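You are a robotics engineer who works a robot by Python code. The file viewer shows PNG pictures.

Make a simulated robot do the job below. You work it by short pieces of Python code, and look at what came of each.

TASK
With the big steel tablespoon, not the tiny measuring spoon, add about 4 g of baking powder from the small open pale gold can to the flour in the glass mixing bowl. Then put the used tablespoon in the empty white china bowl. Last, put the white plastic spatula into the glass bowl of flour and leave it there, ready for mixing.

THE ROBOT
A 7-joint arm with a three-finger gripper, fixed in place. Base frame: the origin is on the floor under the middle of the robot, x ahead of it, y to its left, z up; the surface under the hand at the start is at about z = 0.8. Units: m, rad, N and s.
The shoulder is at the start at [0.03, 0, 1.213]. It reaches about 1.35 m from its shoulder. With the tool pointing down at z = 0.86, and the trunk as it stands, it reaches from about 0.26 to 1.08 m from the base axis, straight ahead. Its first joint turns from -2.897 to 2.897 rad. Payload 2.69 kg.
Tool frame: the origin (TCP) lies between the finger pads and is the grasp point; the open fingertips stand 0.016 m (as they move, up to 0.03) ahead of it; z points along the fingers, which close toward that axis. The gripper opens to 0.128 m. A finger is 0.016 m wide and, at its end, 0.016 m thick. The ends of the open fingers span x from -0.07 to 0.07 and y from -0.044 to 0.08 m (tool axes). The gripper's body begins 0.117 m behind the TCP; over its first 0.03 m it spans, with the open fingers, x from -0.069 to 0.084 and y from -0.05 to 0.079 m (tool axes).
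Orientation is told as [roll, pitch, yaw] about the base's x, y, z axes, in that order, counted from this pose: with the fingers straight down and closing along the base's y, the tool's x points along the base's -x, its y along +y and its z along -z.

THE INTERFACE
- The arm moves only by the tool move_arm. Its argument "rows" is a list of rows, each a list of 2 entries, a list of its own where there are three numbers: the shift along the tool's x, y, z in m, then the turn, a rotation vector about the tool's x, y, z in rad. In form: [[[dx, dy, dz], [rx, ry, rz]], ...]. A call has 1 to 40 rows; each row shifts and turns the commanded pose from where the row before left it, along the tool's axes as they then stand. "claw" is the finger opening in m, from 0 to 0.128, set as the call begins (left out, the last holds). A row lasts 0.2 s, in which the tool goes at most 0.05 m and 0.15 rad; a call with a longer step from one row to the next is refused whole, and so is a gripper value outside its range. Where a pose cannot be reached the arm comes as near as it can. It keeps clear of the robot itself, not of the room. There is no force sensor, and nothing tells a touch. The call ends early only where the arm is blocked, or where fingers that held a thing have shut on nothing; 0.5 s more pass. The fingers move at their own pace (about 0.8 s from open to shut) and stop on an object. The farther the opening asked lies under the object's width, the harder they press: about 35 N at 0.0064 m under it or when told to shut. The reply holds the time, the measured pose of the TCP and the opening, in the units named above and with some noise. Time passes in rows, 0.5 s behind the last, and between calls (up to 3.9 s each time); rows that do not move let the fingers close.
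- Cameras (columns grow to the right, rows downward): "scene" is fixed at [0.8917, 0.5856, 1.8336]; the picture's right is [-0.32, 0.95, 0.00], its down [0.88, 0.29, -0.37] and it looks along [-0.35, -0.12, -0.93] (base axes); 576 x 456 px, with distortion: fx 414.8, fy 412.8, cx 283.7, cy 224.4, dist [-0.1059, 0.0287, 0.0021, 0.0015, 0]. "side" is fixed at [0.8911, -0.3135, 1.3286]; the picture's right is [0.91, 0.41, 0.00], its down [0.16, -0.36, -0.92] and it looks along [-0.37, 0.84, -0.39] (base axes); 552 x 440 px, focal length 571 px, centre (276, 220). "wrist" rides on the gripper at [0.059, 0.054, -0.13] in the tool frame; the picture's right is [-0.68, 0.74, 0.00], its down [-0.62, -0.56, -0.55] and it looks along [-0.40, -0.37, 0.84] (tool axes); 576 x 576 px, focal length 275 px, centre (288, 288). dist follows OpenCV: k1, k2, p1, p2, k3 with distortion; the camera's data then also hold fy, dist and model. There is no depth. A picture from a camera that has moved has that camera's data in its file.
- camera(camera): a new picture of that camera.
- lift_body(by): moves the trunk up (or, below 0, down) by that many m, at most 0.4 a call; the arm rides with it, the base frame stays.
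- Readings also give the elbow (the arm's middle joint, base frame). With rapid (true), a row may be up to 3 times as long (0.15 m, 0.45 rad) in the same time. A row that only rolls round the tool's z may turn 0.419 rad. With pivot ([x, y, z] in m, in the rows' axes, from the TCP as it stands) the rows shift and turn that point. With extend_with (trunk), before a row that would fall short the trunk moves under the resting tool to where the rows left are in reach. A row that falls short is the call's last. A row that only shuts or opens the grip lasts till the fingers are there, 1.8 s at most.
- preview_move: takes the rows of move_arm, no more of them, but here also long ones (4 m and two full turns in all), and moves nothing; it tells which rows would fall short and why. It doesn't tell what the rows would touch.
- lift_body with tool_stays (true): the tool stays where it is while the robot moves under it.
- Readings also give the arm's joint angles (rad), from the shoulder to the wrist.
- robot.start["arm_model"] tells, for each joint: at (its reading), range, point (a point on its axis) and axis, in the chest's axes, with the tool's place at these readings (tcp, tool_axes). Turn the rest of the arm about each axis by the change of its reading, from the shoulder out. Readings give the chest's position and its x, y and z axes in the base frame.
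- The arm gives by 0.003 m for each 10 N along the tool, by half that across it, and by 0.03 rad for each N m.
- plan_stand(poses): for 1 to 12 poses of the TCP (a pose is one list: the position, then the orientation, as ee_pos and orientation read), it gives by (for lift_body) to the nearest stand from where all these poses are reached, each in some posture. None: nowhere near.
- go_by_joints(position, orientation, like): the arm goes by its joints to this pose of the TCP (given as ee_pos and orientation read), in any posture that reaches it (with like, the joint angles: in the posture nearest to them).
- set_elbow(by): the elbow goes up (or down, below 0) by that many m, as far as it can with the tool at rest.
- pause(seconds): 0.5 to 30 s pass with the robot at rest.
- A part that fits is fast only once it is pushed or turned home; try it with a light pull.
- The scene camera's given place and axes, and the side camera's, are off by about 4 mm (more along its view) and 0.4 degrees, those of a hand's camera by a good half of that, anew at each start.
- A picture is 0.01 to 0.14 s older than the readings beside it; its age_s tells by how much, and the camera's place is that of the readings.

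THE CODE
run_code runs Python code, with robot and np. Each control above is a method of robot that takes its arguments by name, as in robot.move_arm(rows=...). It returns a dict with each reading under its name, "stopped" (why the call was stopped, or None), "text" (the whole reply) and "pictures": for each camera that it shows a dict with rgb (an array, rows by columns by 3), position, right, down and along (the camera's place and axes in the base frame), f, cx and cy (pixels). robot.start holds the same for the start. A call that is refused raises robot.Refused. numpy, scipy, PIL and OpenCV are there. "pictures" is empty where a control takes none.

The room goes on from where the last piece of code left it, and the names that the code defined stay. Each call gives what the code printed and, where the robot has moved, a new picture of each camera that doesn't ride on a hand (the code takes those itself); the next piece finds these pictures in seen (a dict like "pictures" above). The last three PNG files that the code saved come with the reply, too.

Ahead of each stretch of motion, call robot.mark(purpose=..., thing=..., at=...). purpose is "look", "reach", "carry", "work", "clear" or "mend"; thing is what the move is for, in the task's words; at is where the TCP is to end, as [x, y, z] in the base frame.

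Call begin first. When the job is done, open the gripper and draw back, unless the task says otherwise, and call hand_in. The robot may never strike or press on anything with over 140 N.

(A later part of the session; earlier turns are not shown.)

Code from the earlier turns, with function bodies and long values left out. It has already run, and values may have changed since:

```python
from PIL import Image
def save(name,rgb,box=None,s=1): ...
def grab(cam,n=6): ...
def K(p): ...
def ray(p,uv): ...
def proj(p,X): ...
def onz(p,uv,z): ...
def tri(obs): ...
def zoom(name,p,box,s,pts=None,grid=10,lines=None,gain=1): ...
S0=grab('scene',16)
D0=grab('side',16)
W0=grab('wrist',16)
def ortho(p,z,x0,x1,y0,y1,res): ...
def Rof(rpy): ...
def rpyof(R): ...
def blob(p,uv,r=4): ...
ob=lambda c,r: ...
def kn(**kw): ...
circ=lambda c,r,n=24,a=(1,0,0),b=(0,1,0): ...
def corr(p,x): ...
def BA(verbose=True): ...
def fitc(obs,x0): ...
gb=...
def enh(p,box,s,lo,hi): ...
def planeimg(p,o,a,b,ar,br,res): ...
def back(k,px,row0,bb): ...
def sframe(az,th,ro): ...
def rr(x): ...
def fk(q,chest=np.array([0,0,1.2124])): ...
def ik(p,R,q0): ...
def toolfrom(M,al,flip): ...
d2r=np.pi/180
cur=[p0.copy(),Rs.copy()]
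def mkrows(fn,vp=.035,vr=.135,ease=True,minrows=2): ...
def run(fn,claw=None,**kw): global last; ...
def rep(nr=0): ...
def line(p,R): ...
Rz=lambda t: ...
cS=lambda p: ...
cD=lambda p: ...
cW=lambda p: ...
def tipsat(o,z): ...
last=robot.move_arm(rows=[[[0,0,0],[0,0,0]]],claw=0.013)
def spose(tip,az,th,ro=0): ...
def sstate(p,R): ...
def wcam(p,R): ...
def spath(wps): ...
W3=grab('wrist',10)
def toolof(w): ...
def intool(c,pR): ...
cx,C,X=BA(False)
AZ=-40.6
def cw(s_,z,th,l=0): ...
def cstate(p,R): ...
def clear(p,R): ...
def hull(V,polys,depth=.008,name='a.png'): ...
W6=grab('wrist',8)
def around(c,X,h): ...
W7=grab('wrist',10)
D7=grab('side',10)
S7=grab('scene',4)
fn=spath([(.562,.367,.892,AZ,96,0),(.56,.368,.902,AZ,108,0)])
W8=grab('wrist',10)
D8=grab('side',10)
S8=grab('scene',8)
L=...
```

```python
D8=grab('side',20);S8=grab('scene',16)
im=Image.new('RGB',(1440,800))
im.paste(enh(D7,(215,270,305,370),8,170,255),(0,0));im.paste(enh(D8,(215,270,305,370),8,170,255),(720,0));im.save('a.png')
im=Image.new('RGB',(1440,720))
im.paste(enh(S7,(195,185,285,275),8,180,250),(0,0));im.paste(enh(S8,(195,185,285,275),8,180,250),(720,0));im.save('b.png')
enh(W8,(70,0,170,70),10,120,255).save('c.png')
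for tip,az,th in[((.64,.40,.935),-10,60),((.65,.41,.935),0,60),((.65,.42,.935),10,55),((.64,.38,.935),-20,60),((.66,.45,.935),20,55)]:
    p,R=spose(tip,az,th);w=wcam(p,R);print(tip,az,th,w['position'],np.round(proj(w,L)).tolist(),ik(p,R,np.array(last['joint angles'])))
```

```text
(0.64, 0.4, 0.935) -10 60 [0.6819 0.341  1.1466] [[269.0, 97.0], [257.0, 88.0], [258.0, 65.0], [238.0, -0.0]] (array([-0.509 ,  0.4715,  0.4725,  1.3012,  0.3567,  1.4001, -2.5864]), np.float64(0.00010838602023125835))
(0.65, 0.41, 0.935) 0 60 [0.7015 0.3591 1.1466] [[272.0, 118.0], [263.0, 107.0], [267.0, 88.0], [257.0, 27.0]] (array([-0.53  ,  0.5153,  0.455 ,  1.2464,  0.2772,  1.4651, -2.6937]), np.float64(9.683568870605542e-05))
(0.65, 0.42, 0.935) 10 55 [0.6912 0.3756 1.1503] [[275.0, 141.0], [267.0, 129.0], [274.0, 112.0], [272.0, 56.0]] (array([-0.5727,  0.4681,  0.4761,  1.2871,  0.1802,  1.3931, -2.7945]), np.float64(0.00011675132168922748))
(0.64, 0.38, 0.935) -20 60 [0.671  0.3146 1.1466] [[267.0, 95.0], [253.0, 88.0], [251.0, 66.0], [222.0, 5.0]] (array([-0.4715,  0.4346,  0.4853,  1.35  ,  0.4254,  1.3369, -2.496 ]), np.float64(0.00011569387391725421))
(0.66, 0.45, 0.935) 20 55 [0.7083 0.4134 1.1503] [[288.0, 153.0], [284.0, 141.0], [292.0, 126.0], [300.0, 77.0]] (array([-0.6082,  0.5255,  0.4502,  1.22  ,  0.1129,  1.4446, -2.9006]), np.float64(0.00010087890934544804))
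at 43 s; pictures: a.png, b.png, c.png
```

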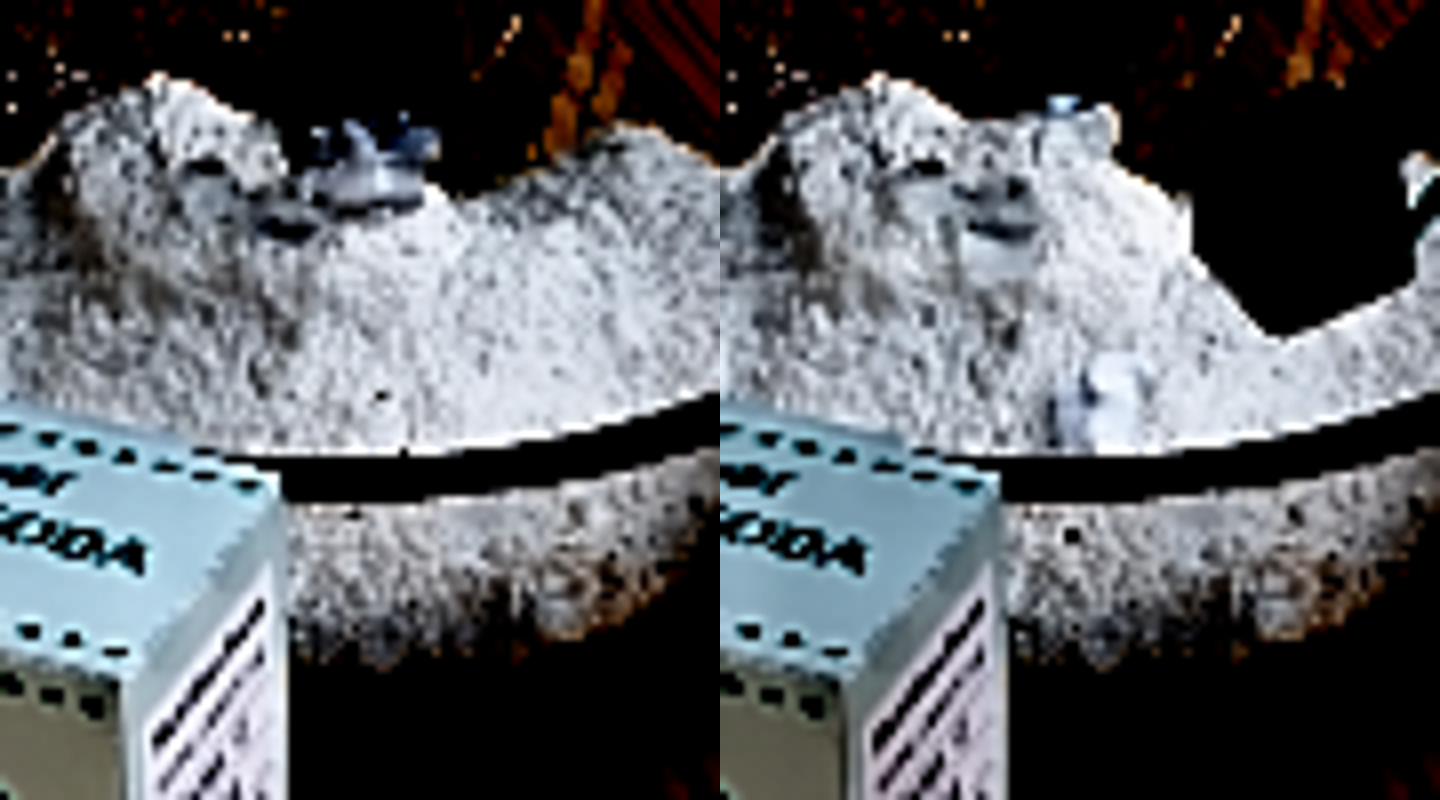

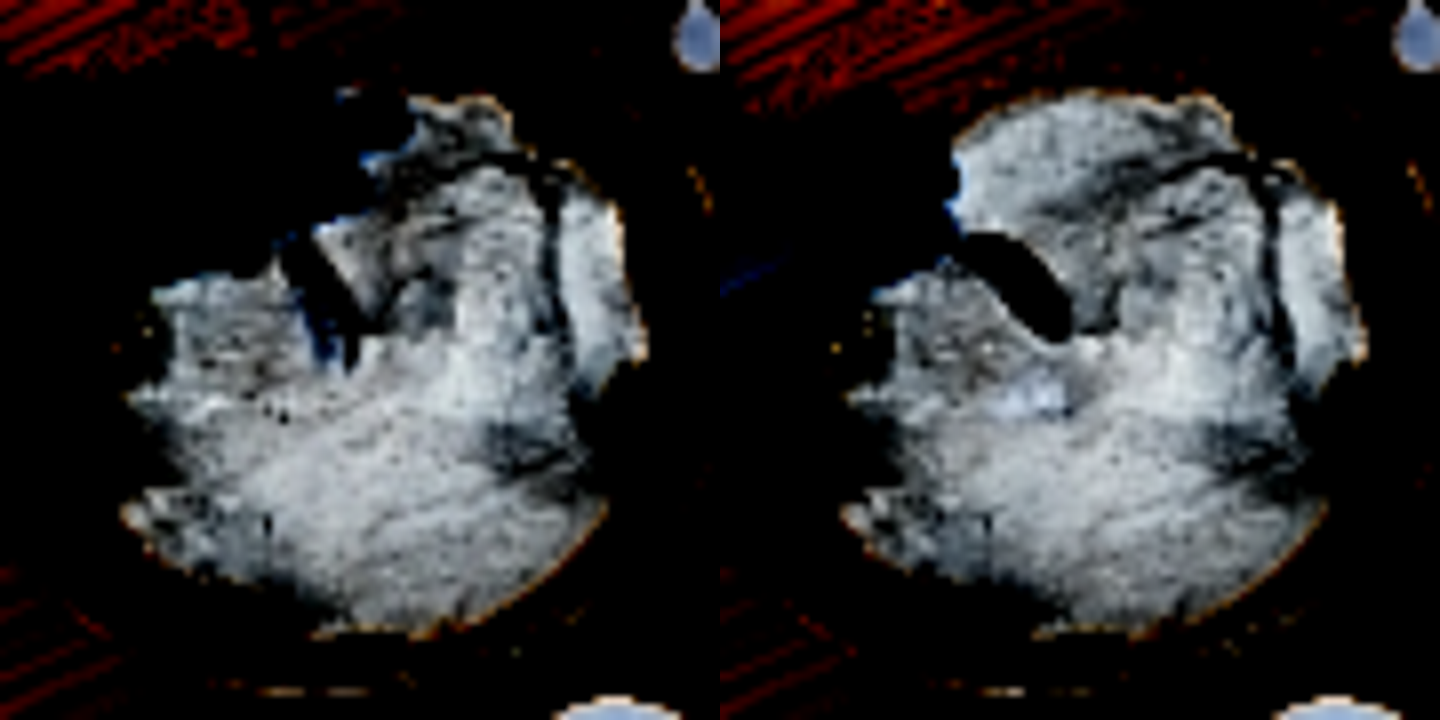

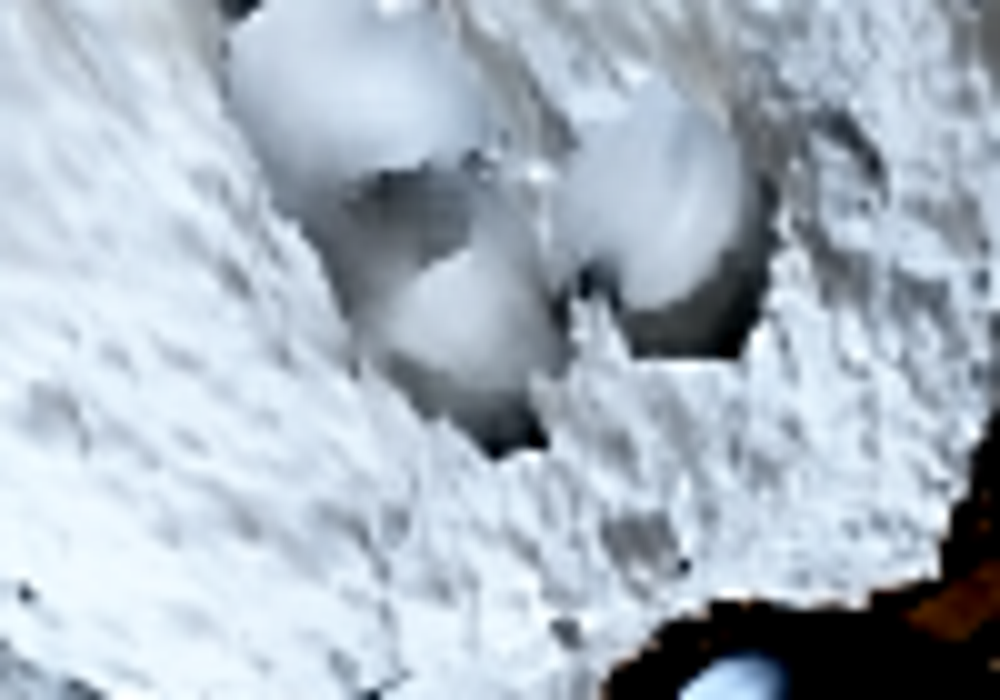

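```python
fn=spath([(.585,.378,.928,-34,90,0),(.648,.412,.938,-8,56,0)])
robot.mark(purpose='carry',thing='used tablespoon away from the glass bowl',at=fn(1)[0].tolist())
run(fn,vp=.03,vr=.12)
W9=grab('wrist',14);D9=grab('side',10);S9=grab('scene',4);r9=last
zoom('a.png',W9,(0,0,576,400),2,grid=0)
enh(W9,(190,0,330,130),8,140,255).save('b.png')
enh(D9,(215,270,305,370),9,150,255).save('c.png')
```

```text
15 rows; t 46.8 stopped None pos [0.5705 0.4235 1.0677] err [-0.0011 -0.0009  0.0004] [-0.0031 -0.0022  0.001 ] open 0.0216 q [-0.541, 0.449, 0.475, 1.319, 0.316, 1.344, -2.578]
at 47 s; pictures: scene, side, a.png, b.png, c.png
```

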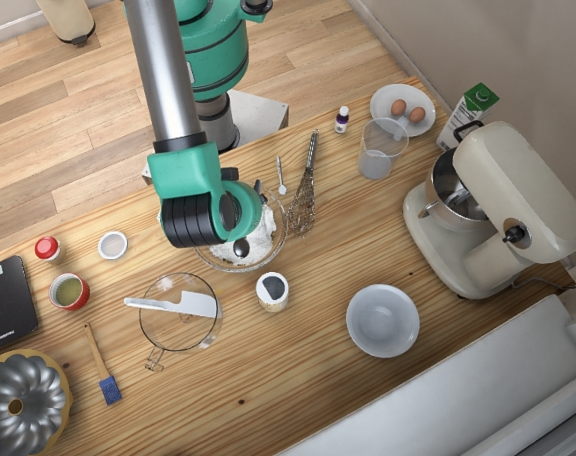

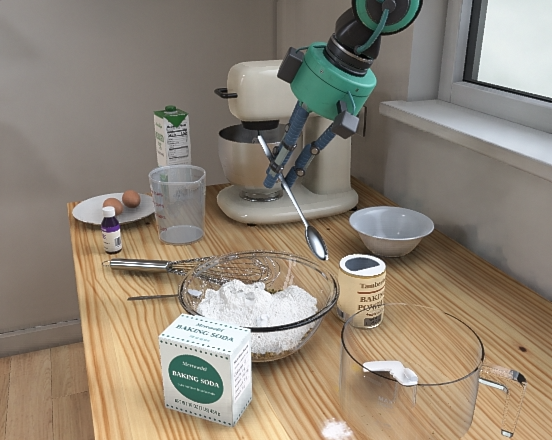

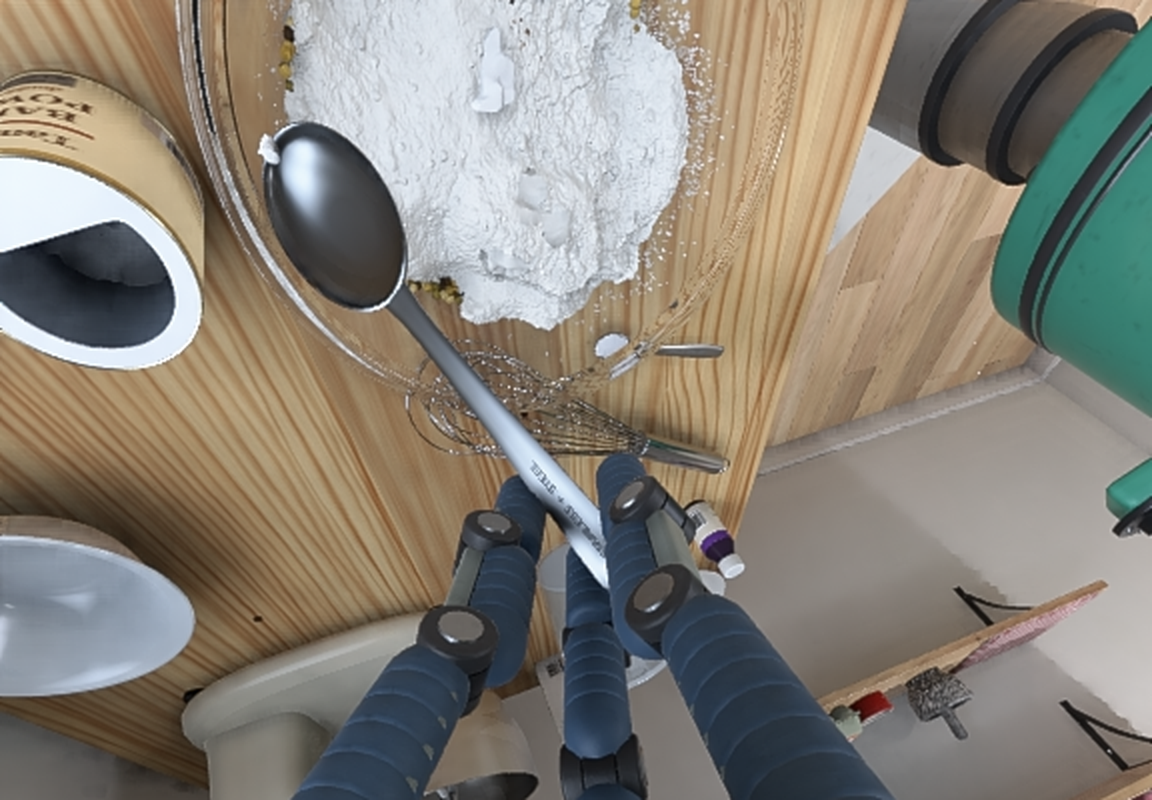

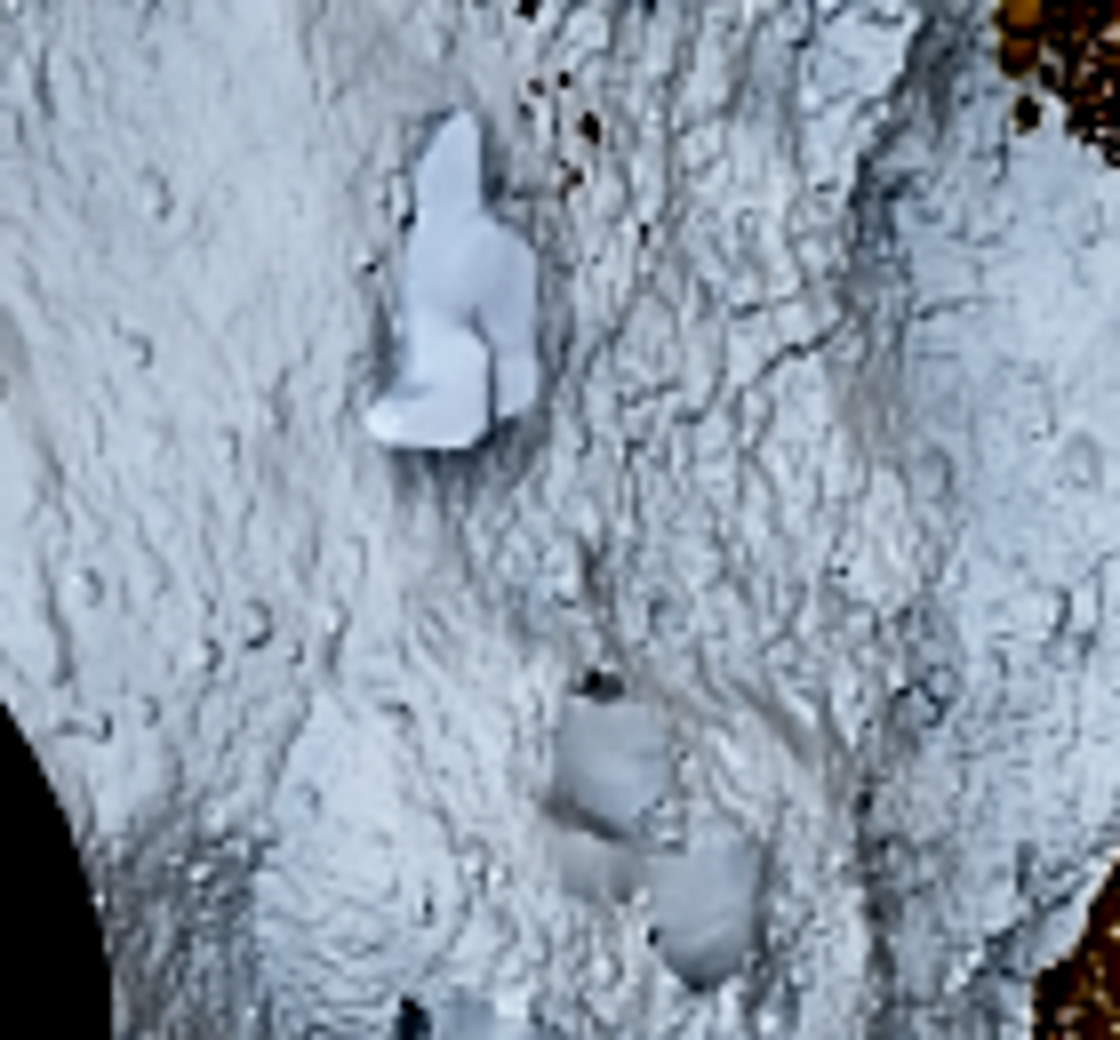

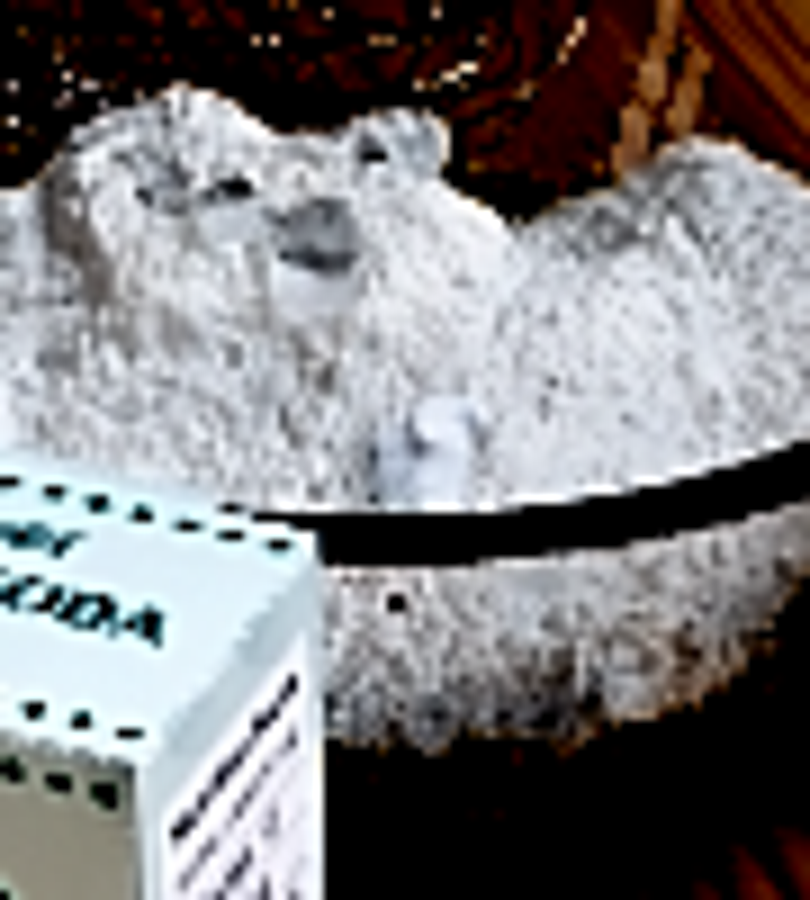

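```python
S9=grab('scene',10)
c9=cW(W9);d9=cD(D9)
print(tri([(c9,np.array((245,50))),(d9,np.array((264,317)))]),tri([(c9,np.array((245,50))),(cS(S8),np.array((236,234)))]))
o=ortho(c9,.862,.55,.61,.30,.37,.0001);o=np.clip((o-140)/115,0,1)*255;o[::100,::100]=(255,0,0);o[1::100,::100]=(255,0,0);o[::100,1::100]=(255,0,0)
save('a.png',o,s=1.3)
im=Image.new('RGB',(1500,600))
im.paste(enh(W9,(110,50,160,110),10,0,255),(0,0));im.paste(enh(D9,(285,225,360,315),6.6,0,255),(500,0));im.paste(enh(S9,(220,230,265,284),11,0,255),(1000,0));im.save('b.png')
for z in(.93,.90,.88,.86,.84,.8):
    Xw=onz(c9,(134,74),z);print(Xw,np.linalg.norm(Xw[:2]-gb[0][:2]),proj(d9,Xw),proj(cS(S9),Xw))
im=Image.new('RGB',(1100,1400));im.paste(enh(D0,(170,245,350,365),5.8,0,255),(0,0));im.paste(enh(D9,(170,245,350,365),5.8,0,255),(0,700));im.save('c.png')
```

```text
(array([0.5659, 0.3636, 0.8442]), [array([-0.8, -0.5]), array([-0.5, -0.2])]) (array([0.5665, 0.3634, 0.8475]), [array([-0.3, -0.2]), array([ 0. , -0.1])])
[0.6454 0.4125 0.93  ] 0.09698531556309928 [324.7928 263.3863] [240.4536 257.9955]
[0.6411 0.4201 0.9   ] 0.09694524096823695 [323.2296 278.1761] [245.329  261.2538]
[0.6383 0.4252 0.88  ] 0.09735760322703436 [322.2261 287.67  ] [248.4238 263.3209]
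[0.6354 0.4303 0.86  ] 0.09811661171350788 [321.252  296.8863] [251.4023 265.3094]
[0.6325 0.4354 0.84  ] 0.0992143110164528 [320.3059 305.8368] [254.2708 267.2236]
[0.6268 0.4456 0.8   ] 0.10237885439894448 [318.4934 322.9854] [259.7009 270.8447]
at 47 s; pictures: a.png, b.png, c.png
```

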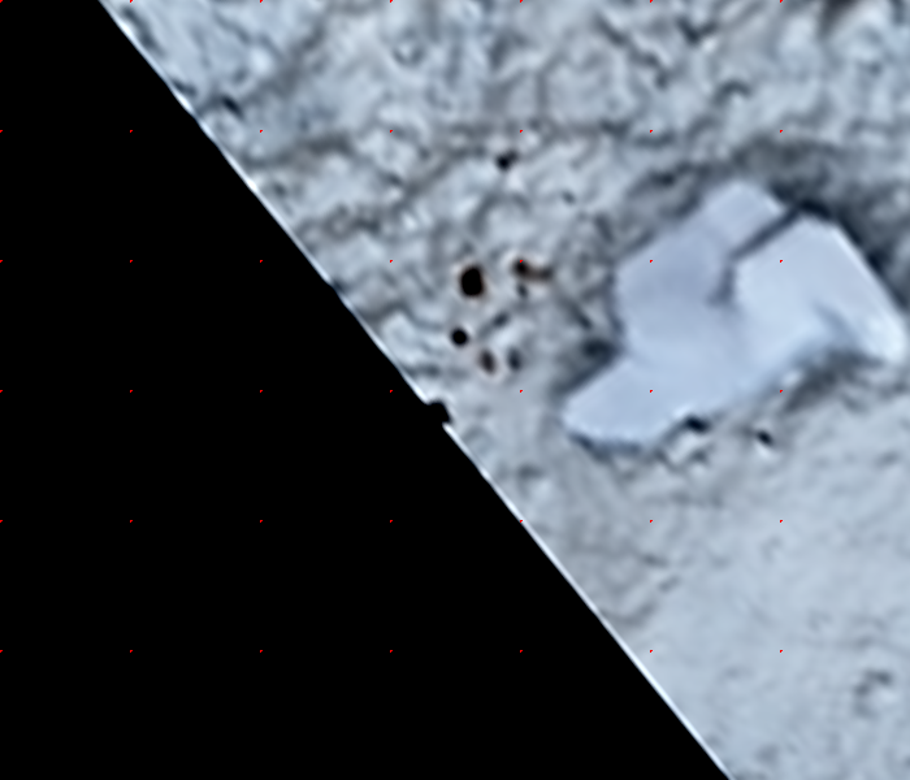

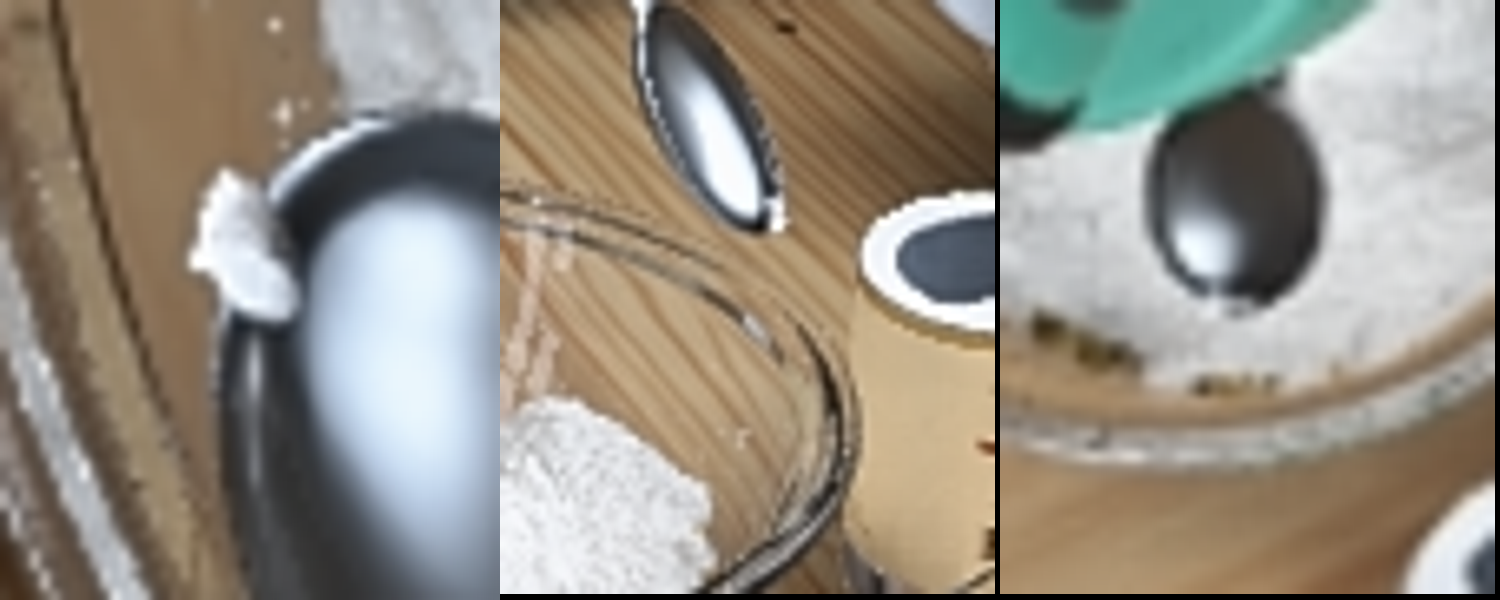

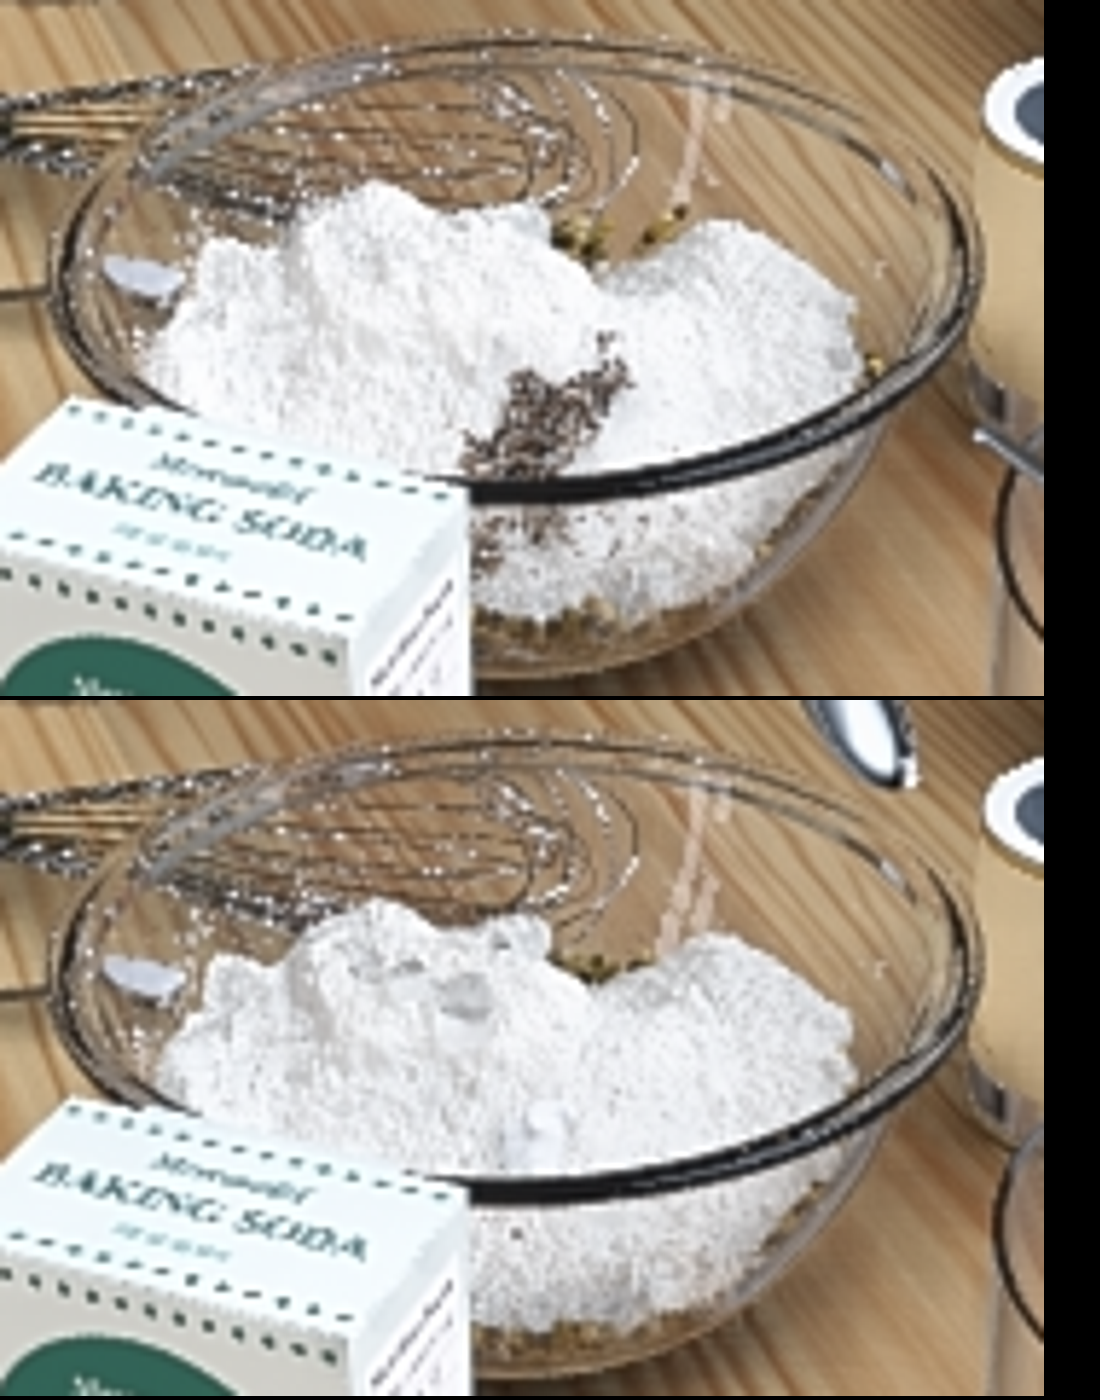

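```python
wb=fitc(dict(S=[(383,284.5),(346,320),(419.5,322),(383,357.5)],D=[(348.6,220),(434,225.5),(385,206),(398,239.7)],W3=[(117,272),(160,306),(195,225),(140,239),(210,296),(235,240)]),[.65,.75,.86,.085]);print('white',wb)
wc=wb[0][:2]
for uv in[(358,232),(362,240),(367,248),(372,253),(422,238),(417,244),(411,251),(404,255)]:
    d=ray(C['D'],uv);o=C['D']['position'];t=((wc-o[:2])@d[:2])/(d[:2]@d[:2]);Xw=o+t*d;print(uv,Xw[2],np.linalg.norm(Xw[:2]-wc))
prof=[(.034,.80),(.046,.812),(.057,.827),(.066,.843),(.073,.855)]
zoom('a.png',C['D'],(335,195,445,270),9,grid=0,pts=np.vstack([circ(np.r_[wc,z],r,60) for r,z in prof]))
enh(W3,(105,210,255,320),7,90,220).save('b.png')
enh(S0,(338,276,428,366),9,90,200).save('c.png')
```

```text
white (array([0.6654, 0.7631, 0.8638, 0.086 ]), np.float64(0.0021980462813478846))
(358, 232) 0.8361138203855023 0.06556362387400204
(362, 240) 0.818163648459968 0.05633009186775945
(367, 248) 0.8002279601060852 0.044935088273287474
(372, 253) 0.7892659691991877 0.0338748698321138
(422, 238) 0.8347537892764524 0.06442947886748357
(417, 244) 0.8199374066034008 0.05582321352364013
(411, 251) 0.8024171147128849 0.0452976066384874
(404, 255) 0.7913425636010749 0.03199975659028772
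at 47 s; pictures: a.png, b.png, c.png
```

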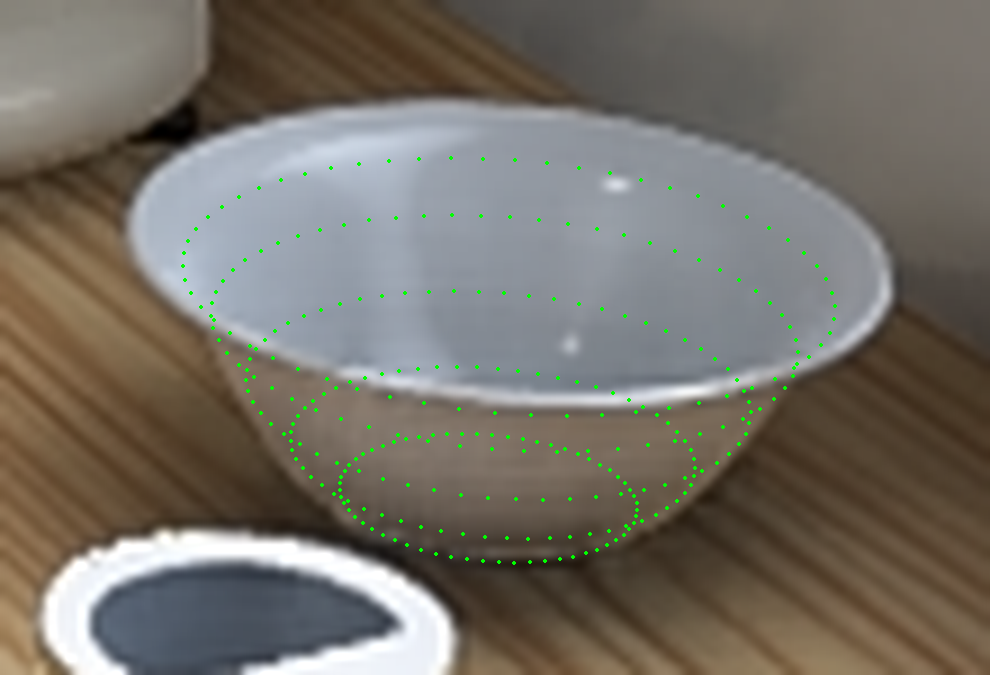

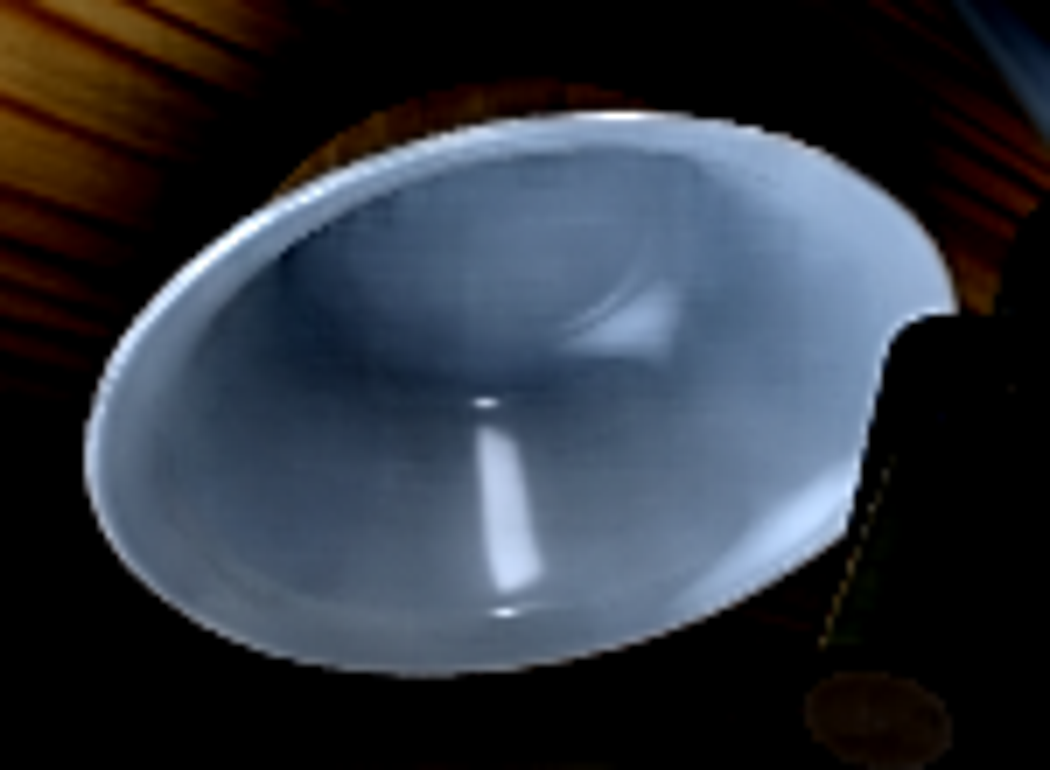

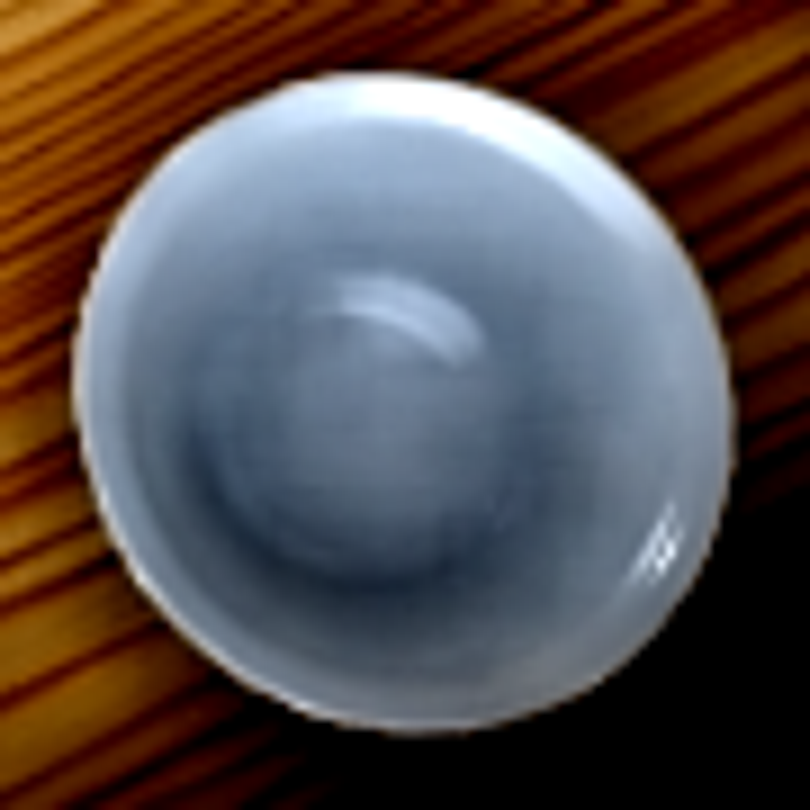

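```python
az=-8;hv=np.array([np.cos(az*d2r),np.sin(az*d2r)]);tw=wc+.041*hv
fn=spath([(.675,.56,.94,az,42,0),(.70,.72,.905,az,30,0),(tw[0]-.002,tw[1]-.002,.86,az,27,0),(*tw,.8195,az,27,0)])
pE,RE=fn(1);print(pE,pE+tipsat(.0216,.029)@RE.T)
robot.mark(purpose='carry',thing='used tablespoon into the white china bowl',at=pE.tolist())
run(fn,vp=.027,vr=.1)
W10=grab('wrist',4);D10=grab('side',6);S10=grab('scene',4)
print(sstate(*cur),sstate(*toolof(W10)))
zoom('a.png',W10,(0,0,480,400),2.4,grid=20)
zoom('b.png',D10,(310,170,445,270),8,grid=0)
```

```text
[0.5772 0.7772 0.8951] [[0.5734 0.7584 0.8663]
 [0.5941 0.7835 0.8656]
 [0.562  0.7889 0.8663]]
18 rows; t 50.9 stopped None pos [0.574  0.7767 0.897 ] err [-0.0032 -0.0005  0.0019] [ 0.0038 -0.0024  0.003 ] open 0.0216 q [-0.955, 0.932, 0.36, 0.843, 0.014, 1.023, -2.03]
[ 0.706   0.7574  0.8195 -8.     27.      0.    ] [ 0.7046  0.7583  0.8199 -7.5583 27.0431  0.3563]
at 51 s; pictures: scene, side, a.png, b.png
```

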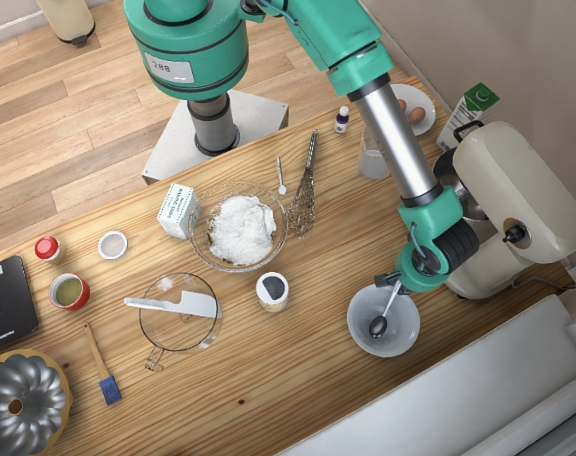

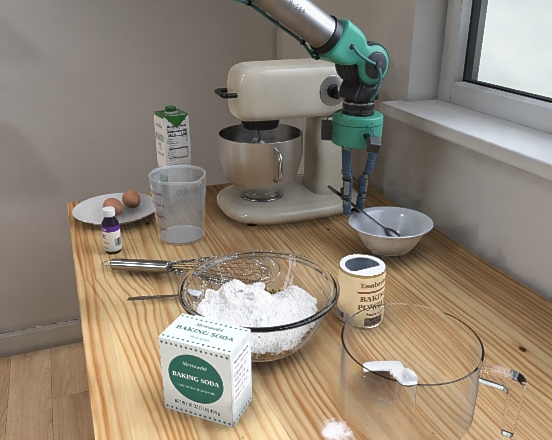

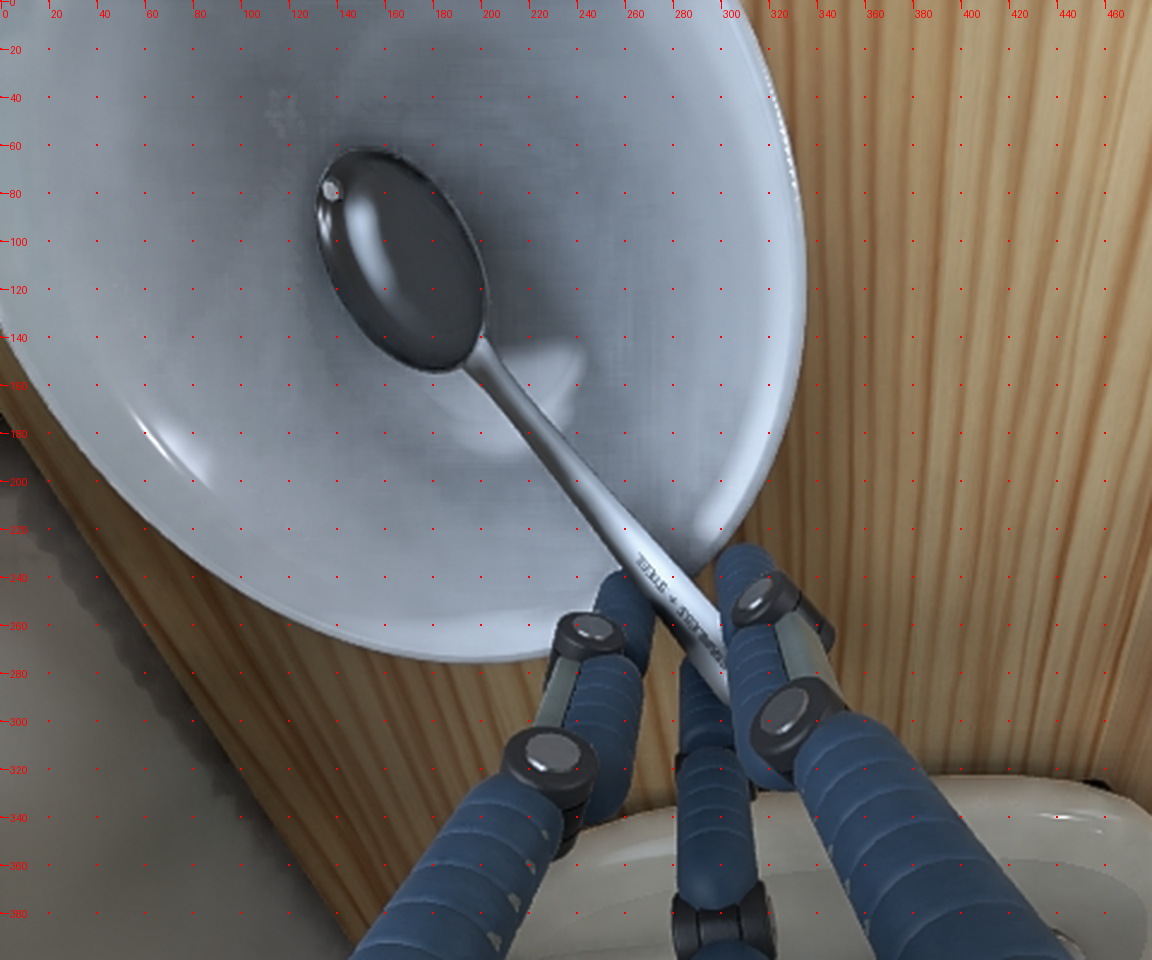

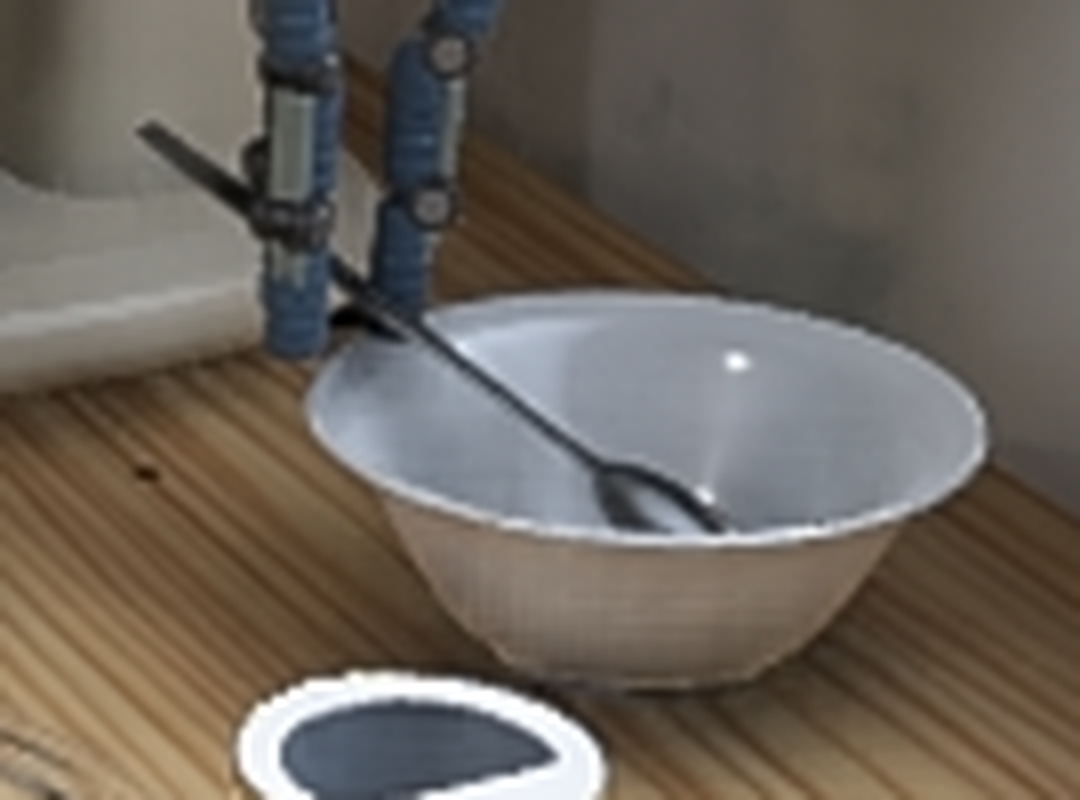

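```python
S10=grab('scene',10);D10=grab('side',10);C['S10']=cS(S10);C['D10']=cD(D10)
t_=lambda **kw:tri([(C[k],np.array(v)) for k,v in kw.items()])
pts_=dict(heel=t_(W0=(316.5,175),W1=(319.5,209),S=(180.5,290.5)),tipc=t_(W0=(368,139),W1=(211,233),W2=(189,266),S=(220,317)),
hump=t_(W0=(321.5,205),W1=(325,154),W2=(328,176)),ridge0=t_(W0=(331.5,211),W1=(308,130.5),W2=(305,145),S=(163,309)),
notch=t_(W0=(331.5,188),W1=(294,182),W2=(288,208)),end=t_(S=(122.7,300.5),W0=(305,259.5)))
for k,v in pts_.items():print(k,v)
zoom('a.png',D10,(350,350,430,400),14,grid=5,gain=.95)
zoom('b.png',S10,(115,280,230,330),11,grid=5)
im=Image.new('RGB',(1400,800));im.paste(enh(W0,(295,195,345,265),11,130,255),(0,0));im.paste(enh(D10,(380,355,425,392),18,150,255),(560,0));im.save('c.png')
```

```text
heel (array([0.7459, 0.2905, 0.8566]), [array([0.2, 0.3]), array([-0.5, -0.7]), array([ 0.2, -0.4])])
tipc (array([0.77  , 0.3893, 0.7986]), [array([ 0.1, -1.6]), array([-0.9,  1.4]), array([-0.2, -1.8]), array([-1.1,  0.2])])
hump (array([0.7823, 0.2701, 0.8761]), [array([ 0.7, -0.9]), array([ 0.3, -0.3]), array([ 2.3, -2.1])])
ridge0 (array([0.8015, 0.2741, 0.8762]), [array([-0.1,  0.2]), array([-2.1,  0.1]), array([-1.1, -1.5]), array([-0.1, -0.8])])
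notch (array([0.7765, 0.2966, 0.8611]), [array([ 0.2, -0.2]), array([-0.1, -0.4]), array([0.7, 0. ])])
end (array([0.8196, 0.1978, 0.9242]), [array([0.2, 0. ]), array([-0.1,  0.2])])
at 51 s; pictures: a.png, b.png, c.png
```

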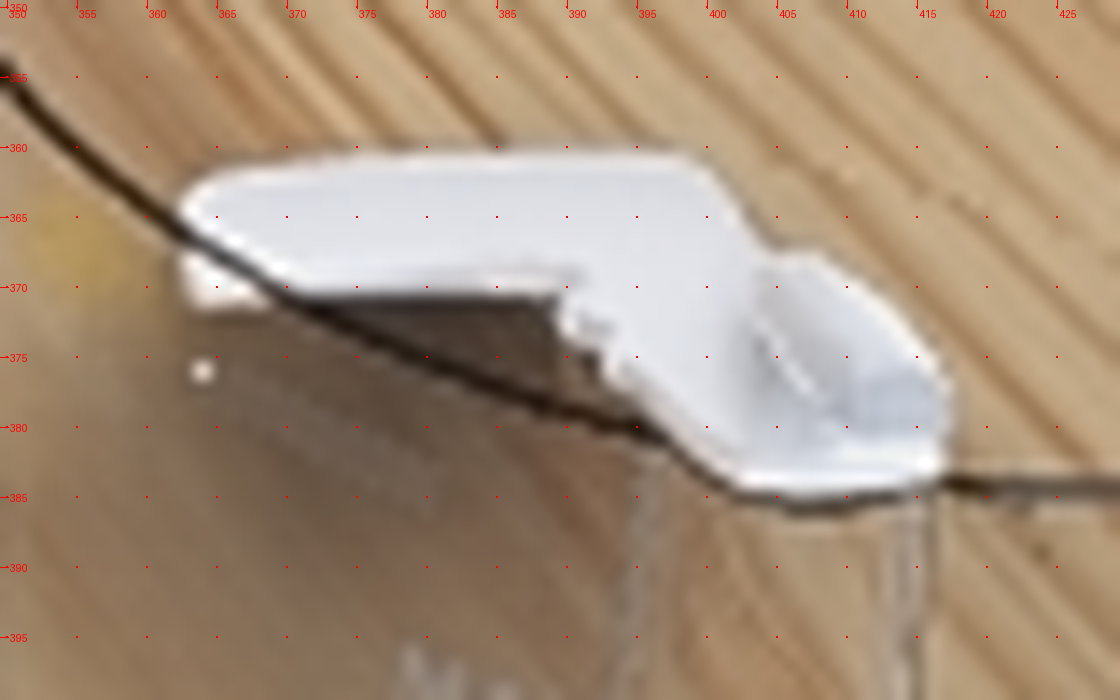

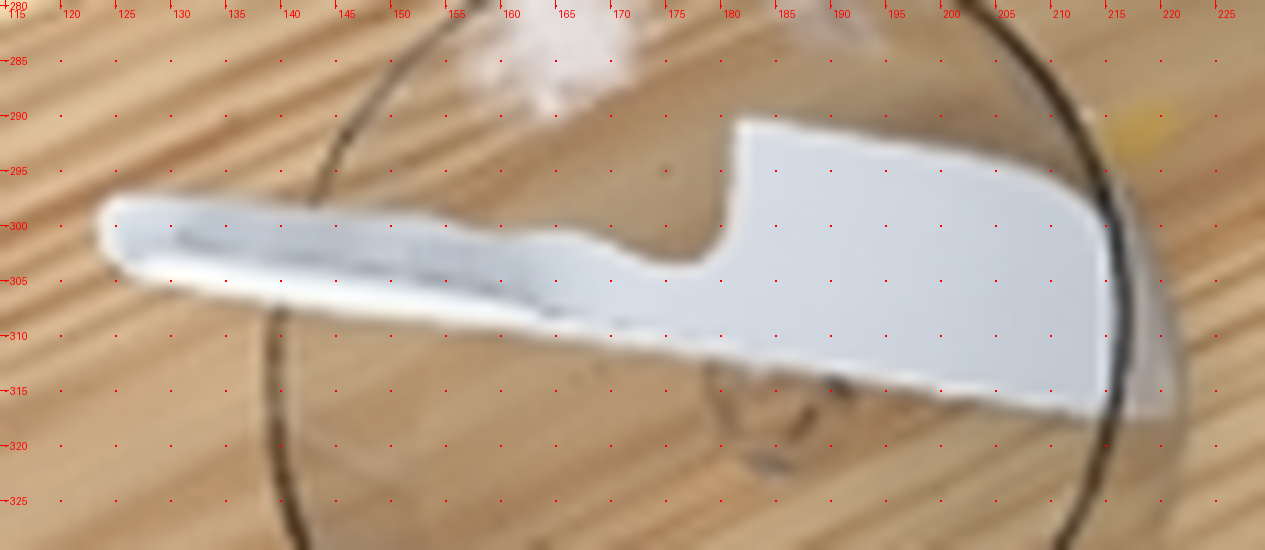

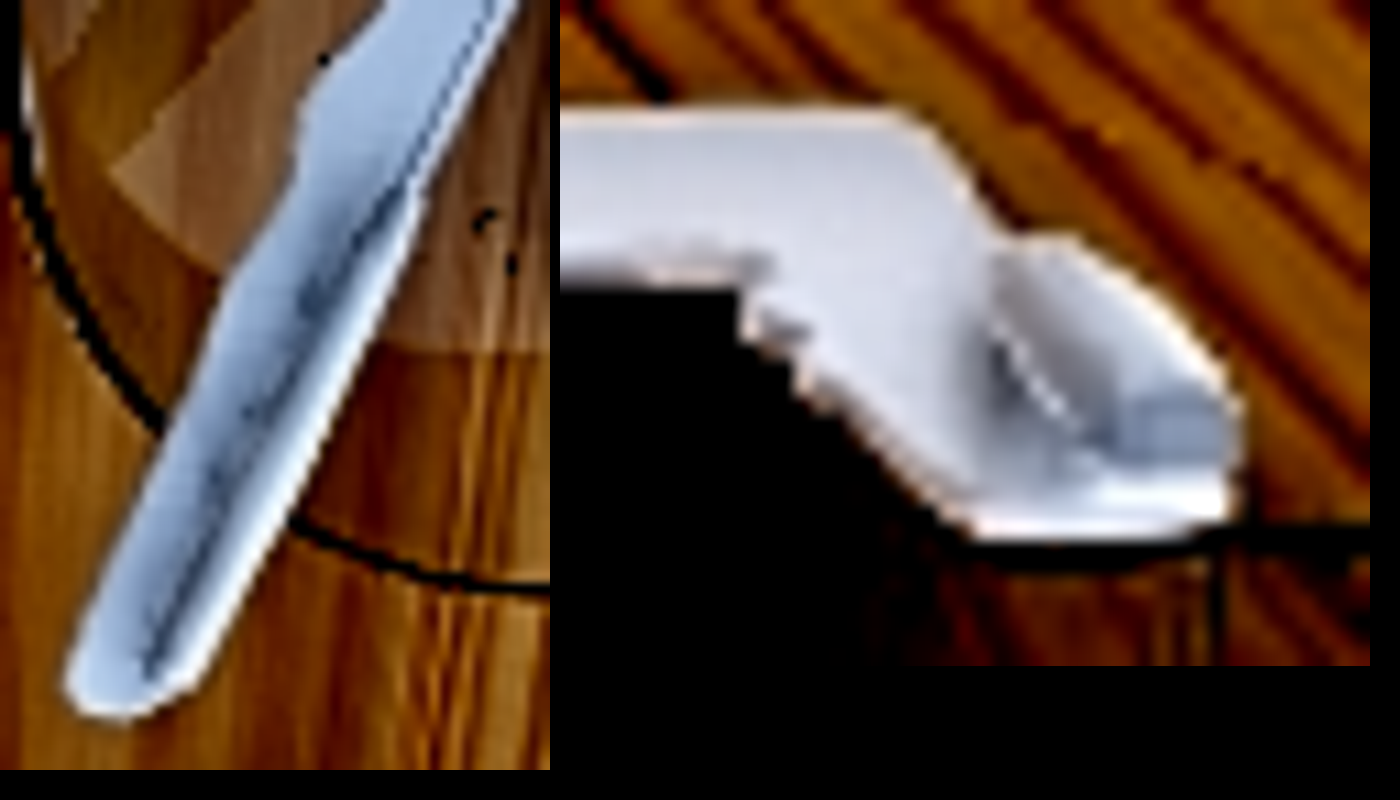

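```python
e2=t_(S10=(123.3,300.5),W0=(305,259.5),D10=(409,383))[0];h2=t_(S10=(181.3,290.3),W1=(319.5,209),D10=(363.5,370))[0];t2=np.array([.770,.388,.802]);print(e2,h2)
npl=np.cross(h2-e2,t2-e2);npl*=np.sign(npl[2])/np.linalg.norm(npl)
def onpl(c,uv):
    d=ray(c,uv);return c['position']+d*((e2-c['position'])@npl)/(d@npl)
A_,B_=onpl(C['S10'],(165,310)),onpl(C['S10'],(210,317.3));a2=(B_-A_)/np.linalg.norm(B_-A_)
az2=np.arctan2(a2[1],a2[0]);th2=-np.arcsin(a2[2]);M2=sframe(az2,th2,0);print(np.degrees([az2,th2]),npl,npl@M2)
b2=np.cross(npl,a2)
save('a.png',np.vstack([planeimg(C[k],e2,a2,b2,(-.01,.25),(-.02,.06),.0002) for k in('S10','W0','W1')]))
jug=fitc(dict(S=[(180,272.5),(139,313),(216.3,308),(175,350.3),(200,278.5),(150,341.5),(203,338)],D=[(342,335),(483,353),(420,385),(400,303.7),(460,319.5),(360,365)],W0=[(295,197),(362,129.7),(347,248),(400,149),(390,230)],W1=[(101,130),(399,150),(260,302.5)]),[.8,.3,.9,.09]);print('jug',jug)
gb=fitc(dict(S=[(238,181),(187.3,226),(287.5,226),(237,272.3),(200,258.5),(275,256)],D=[(178,294),(339,291),(260,249.5),(262,331.5),(310,321.5)]),[.55,.35,.9,.12]);print('glass',gb)
```

```text
[0.8189 0.1982 0.9239] [0.7448 0.2904 0.8526]
[104.8313  31.9072] [-0.203   0.4917  0.8468] [0.     0.0703 0.9975]
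jug (array([0.7973, 0.3144, 0.8991, 0.0875]), np.float64(0.002184136623892316))
glass (array([0.5576, 0.3686, 0.8952, 0.1216]), np.float64(0.0025030591662072443))
at 51 s; pictures: a.png
```

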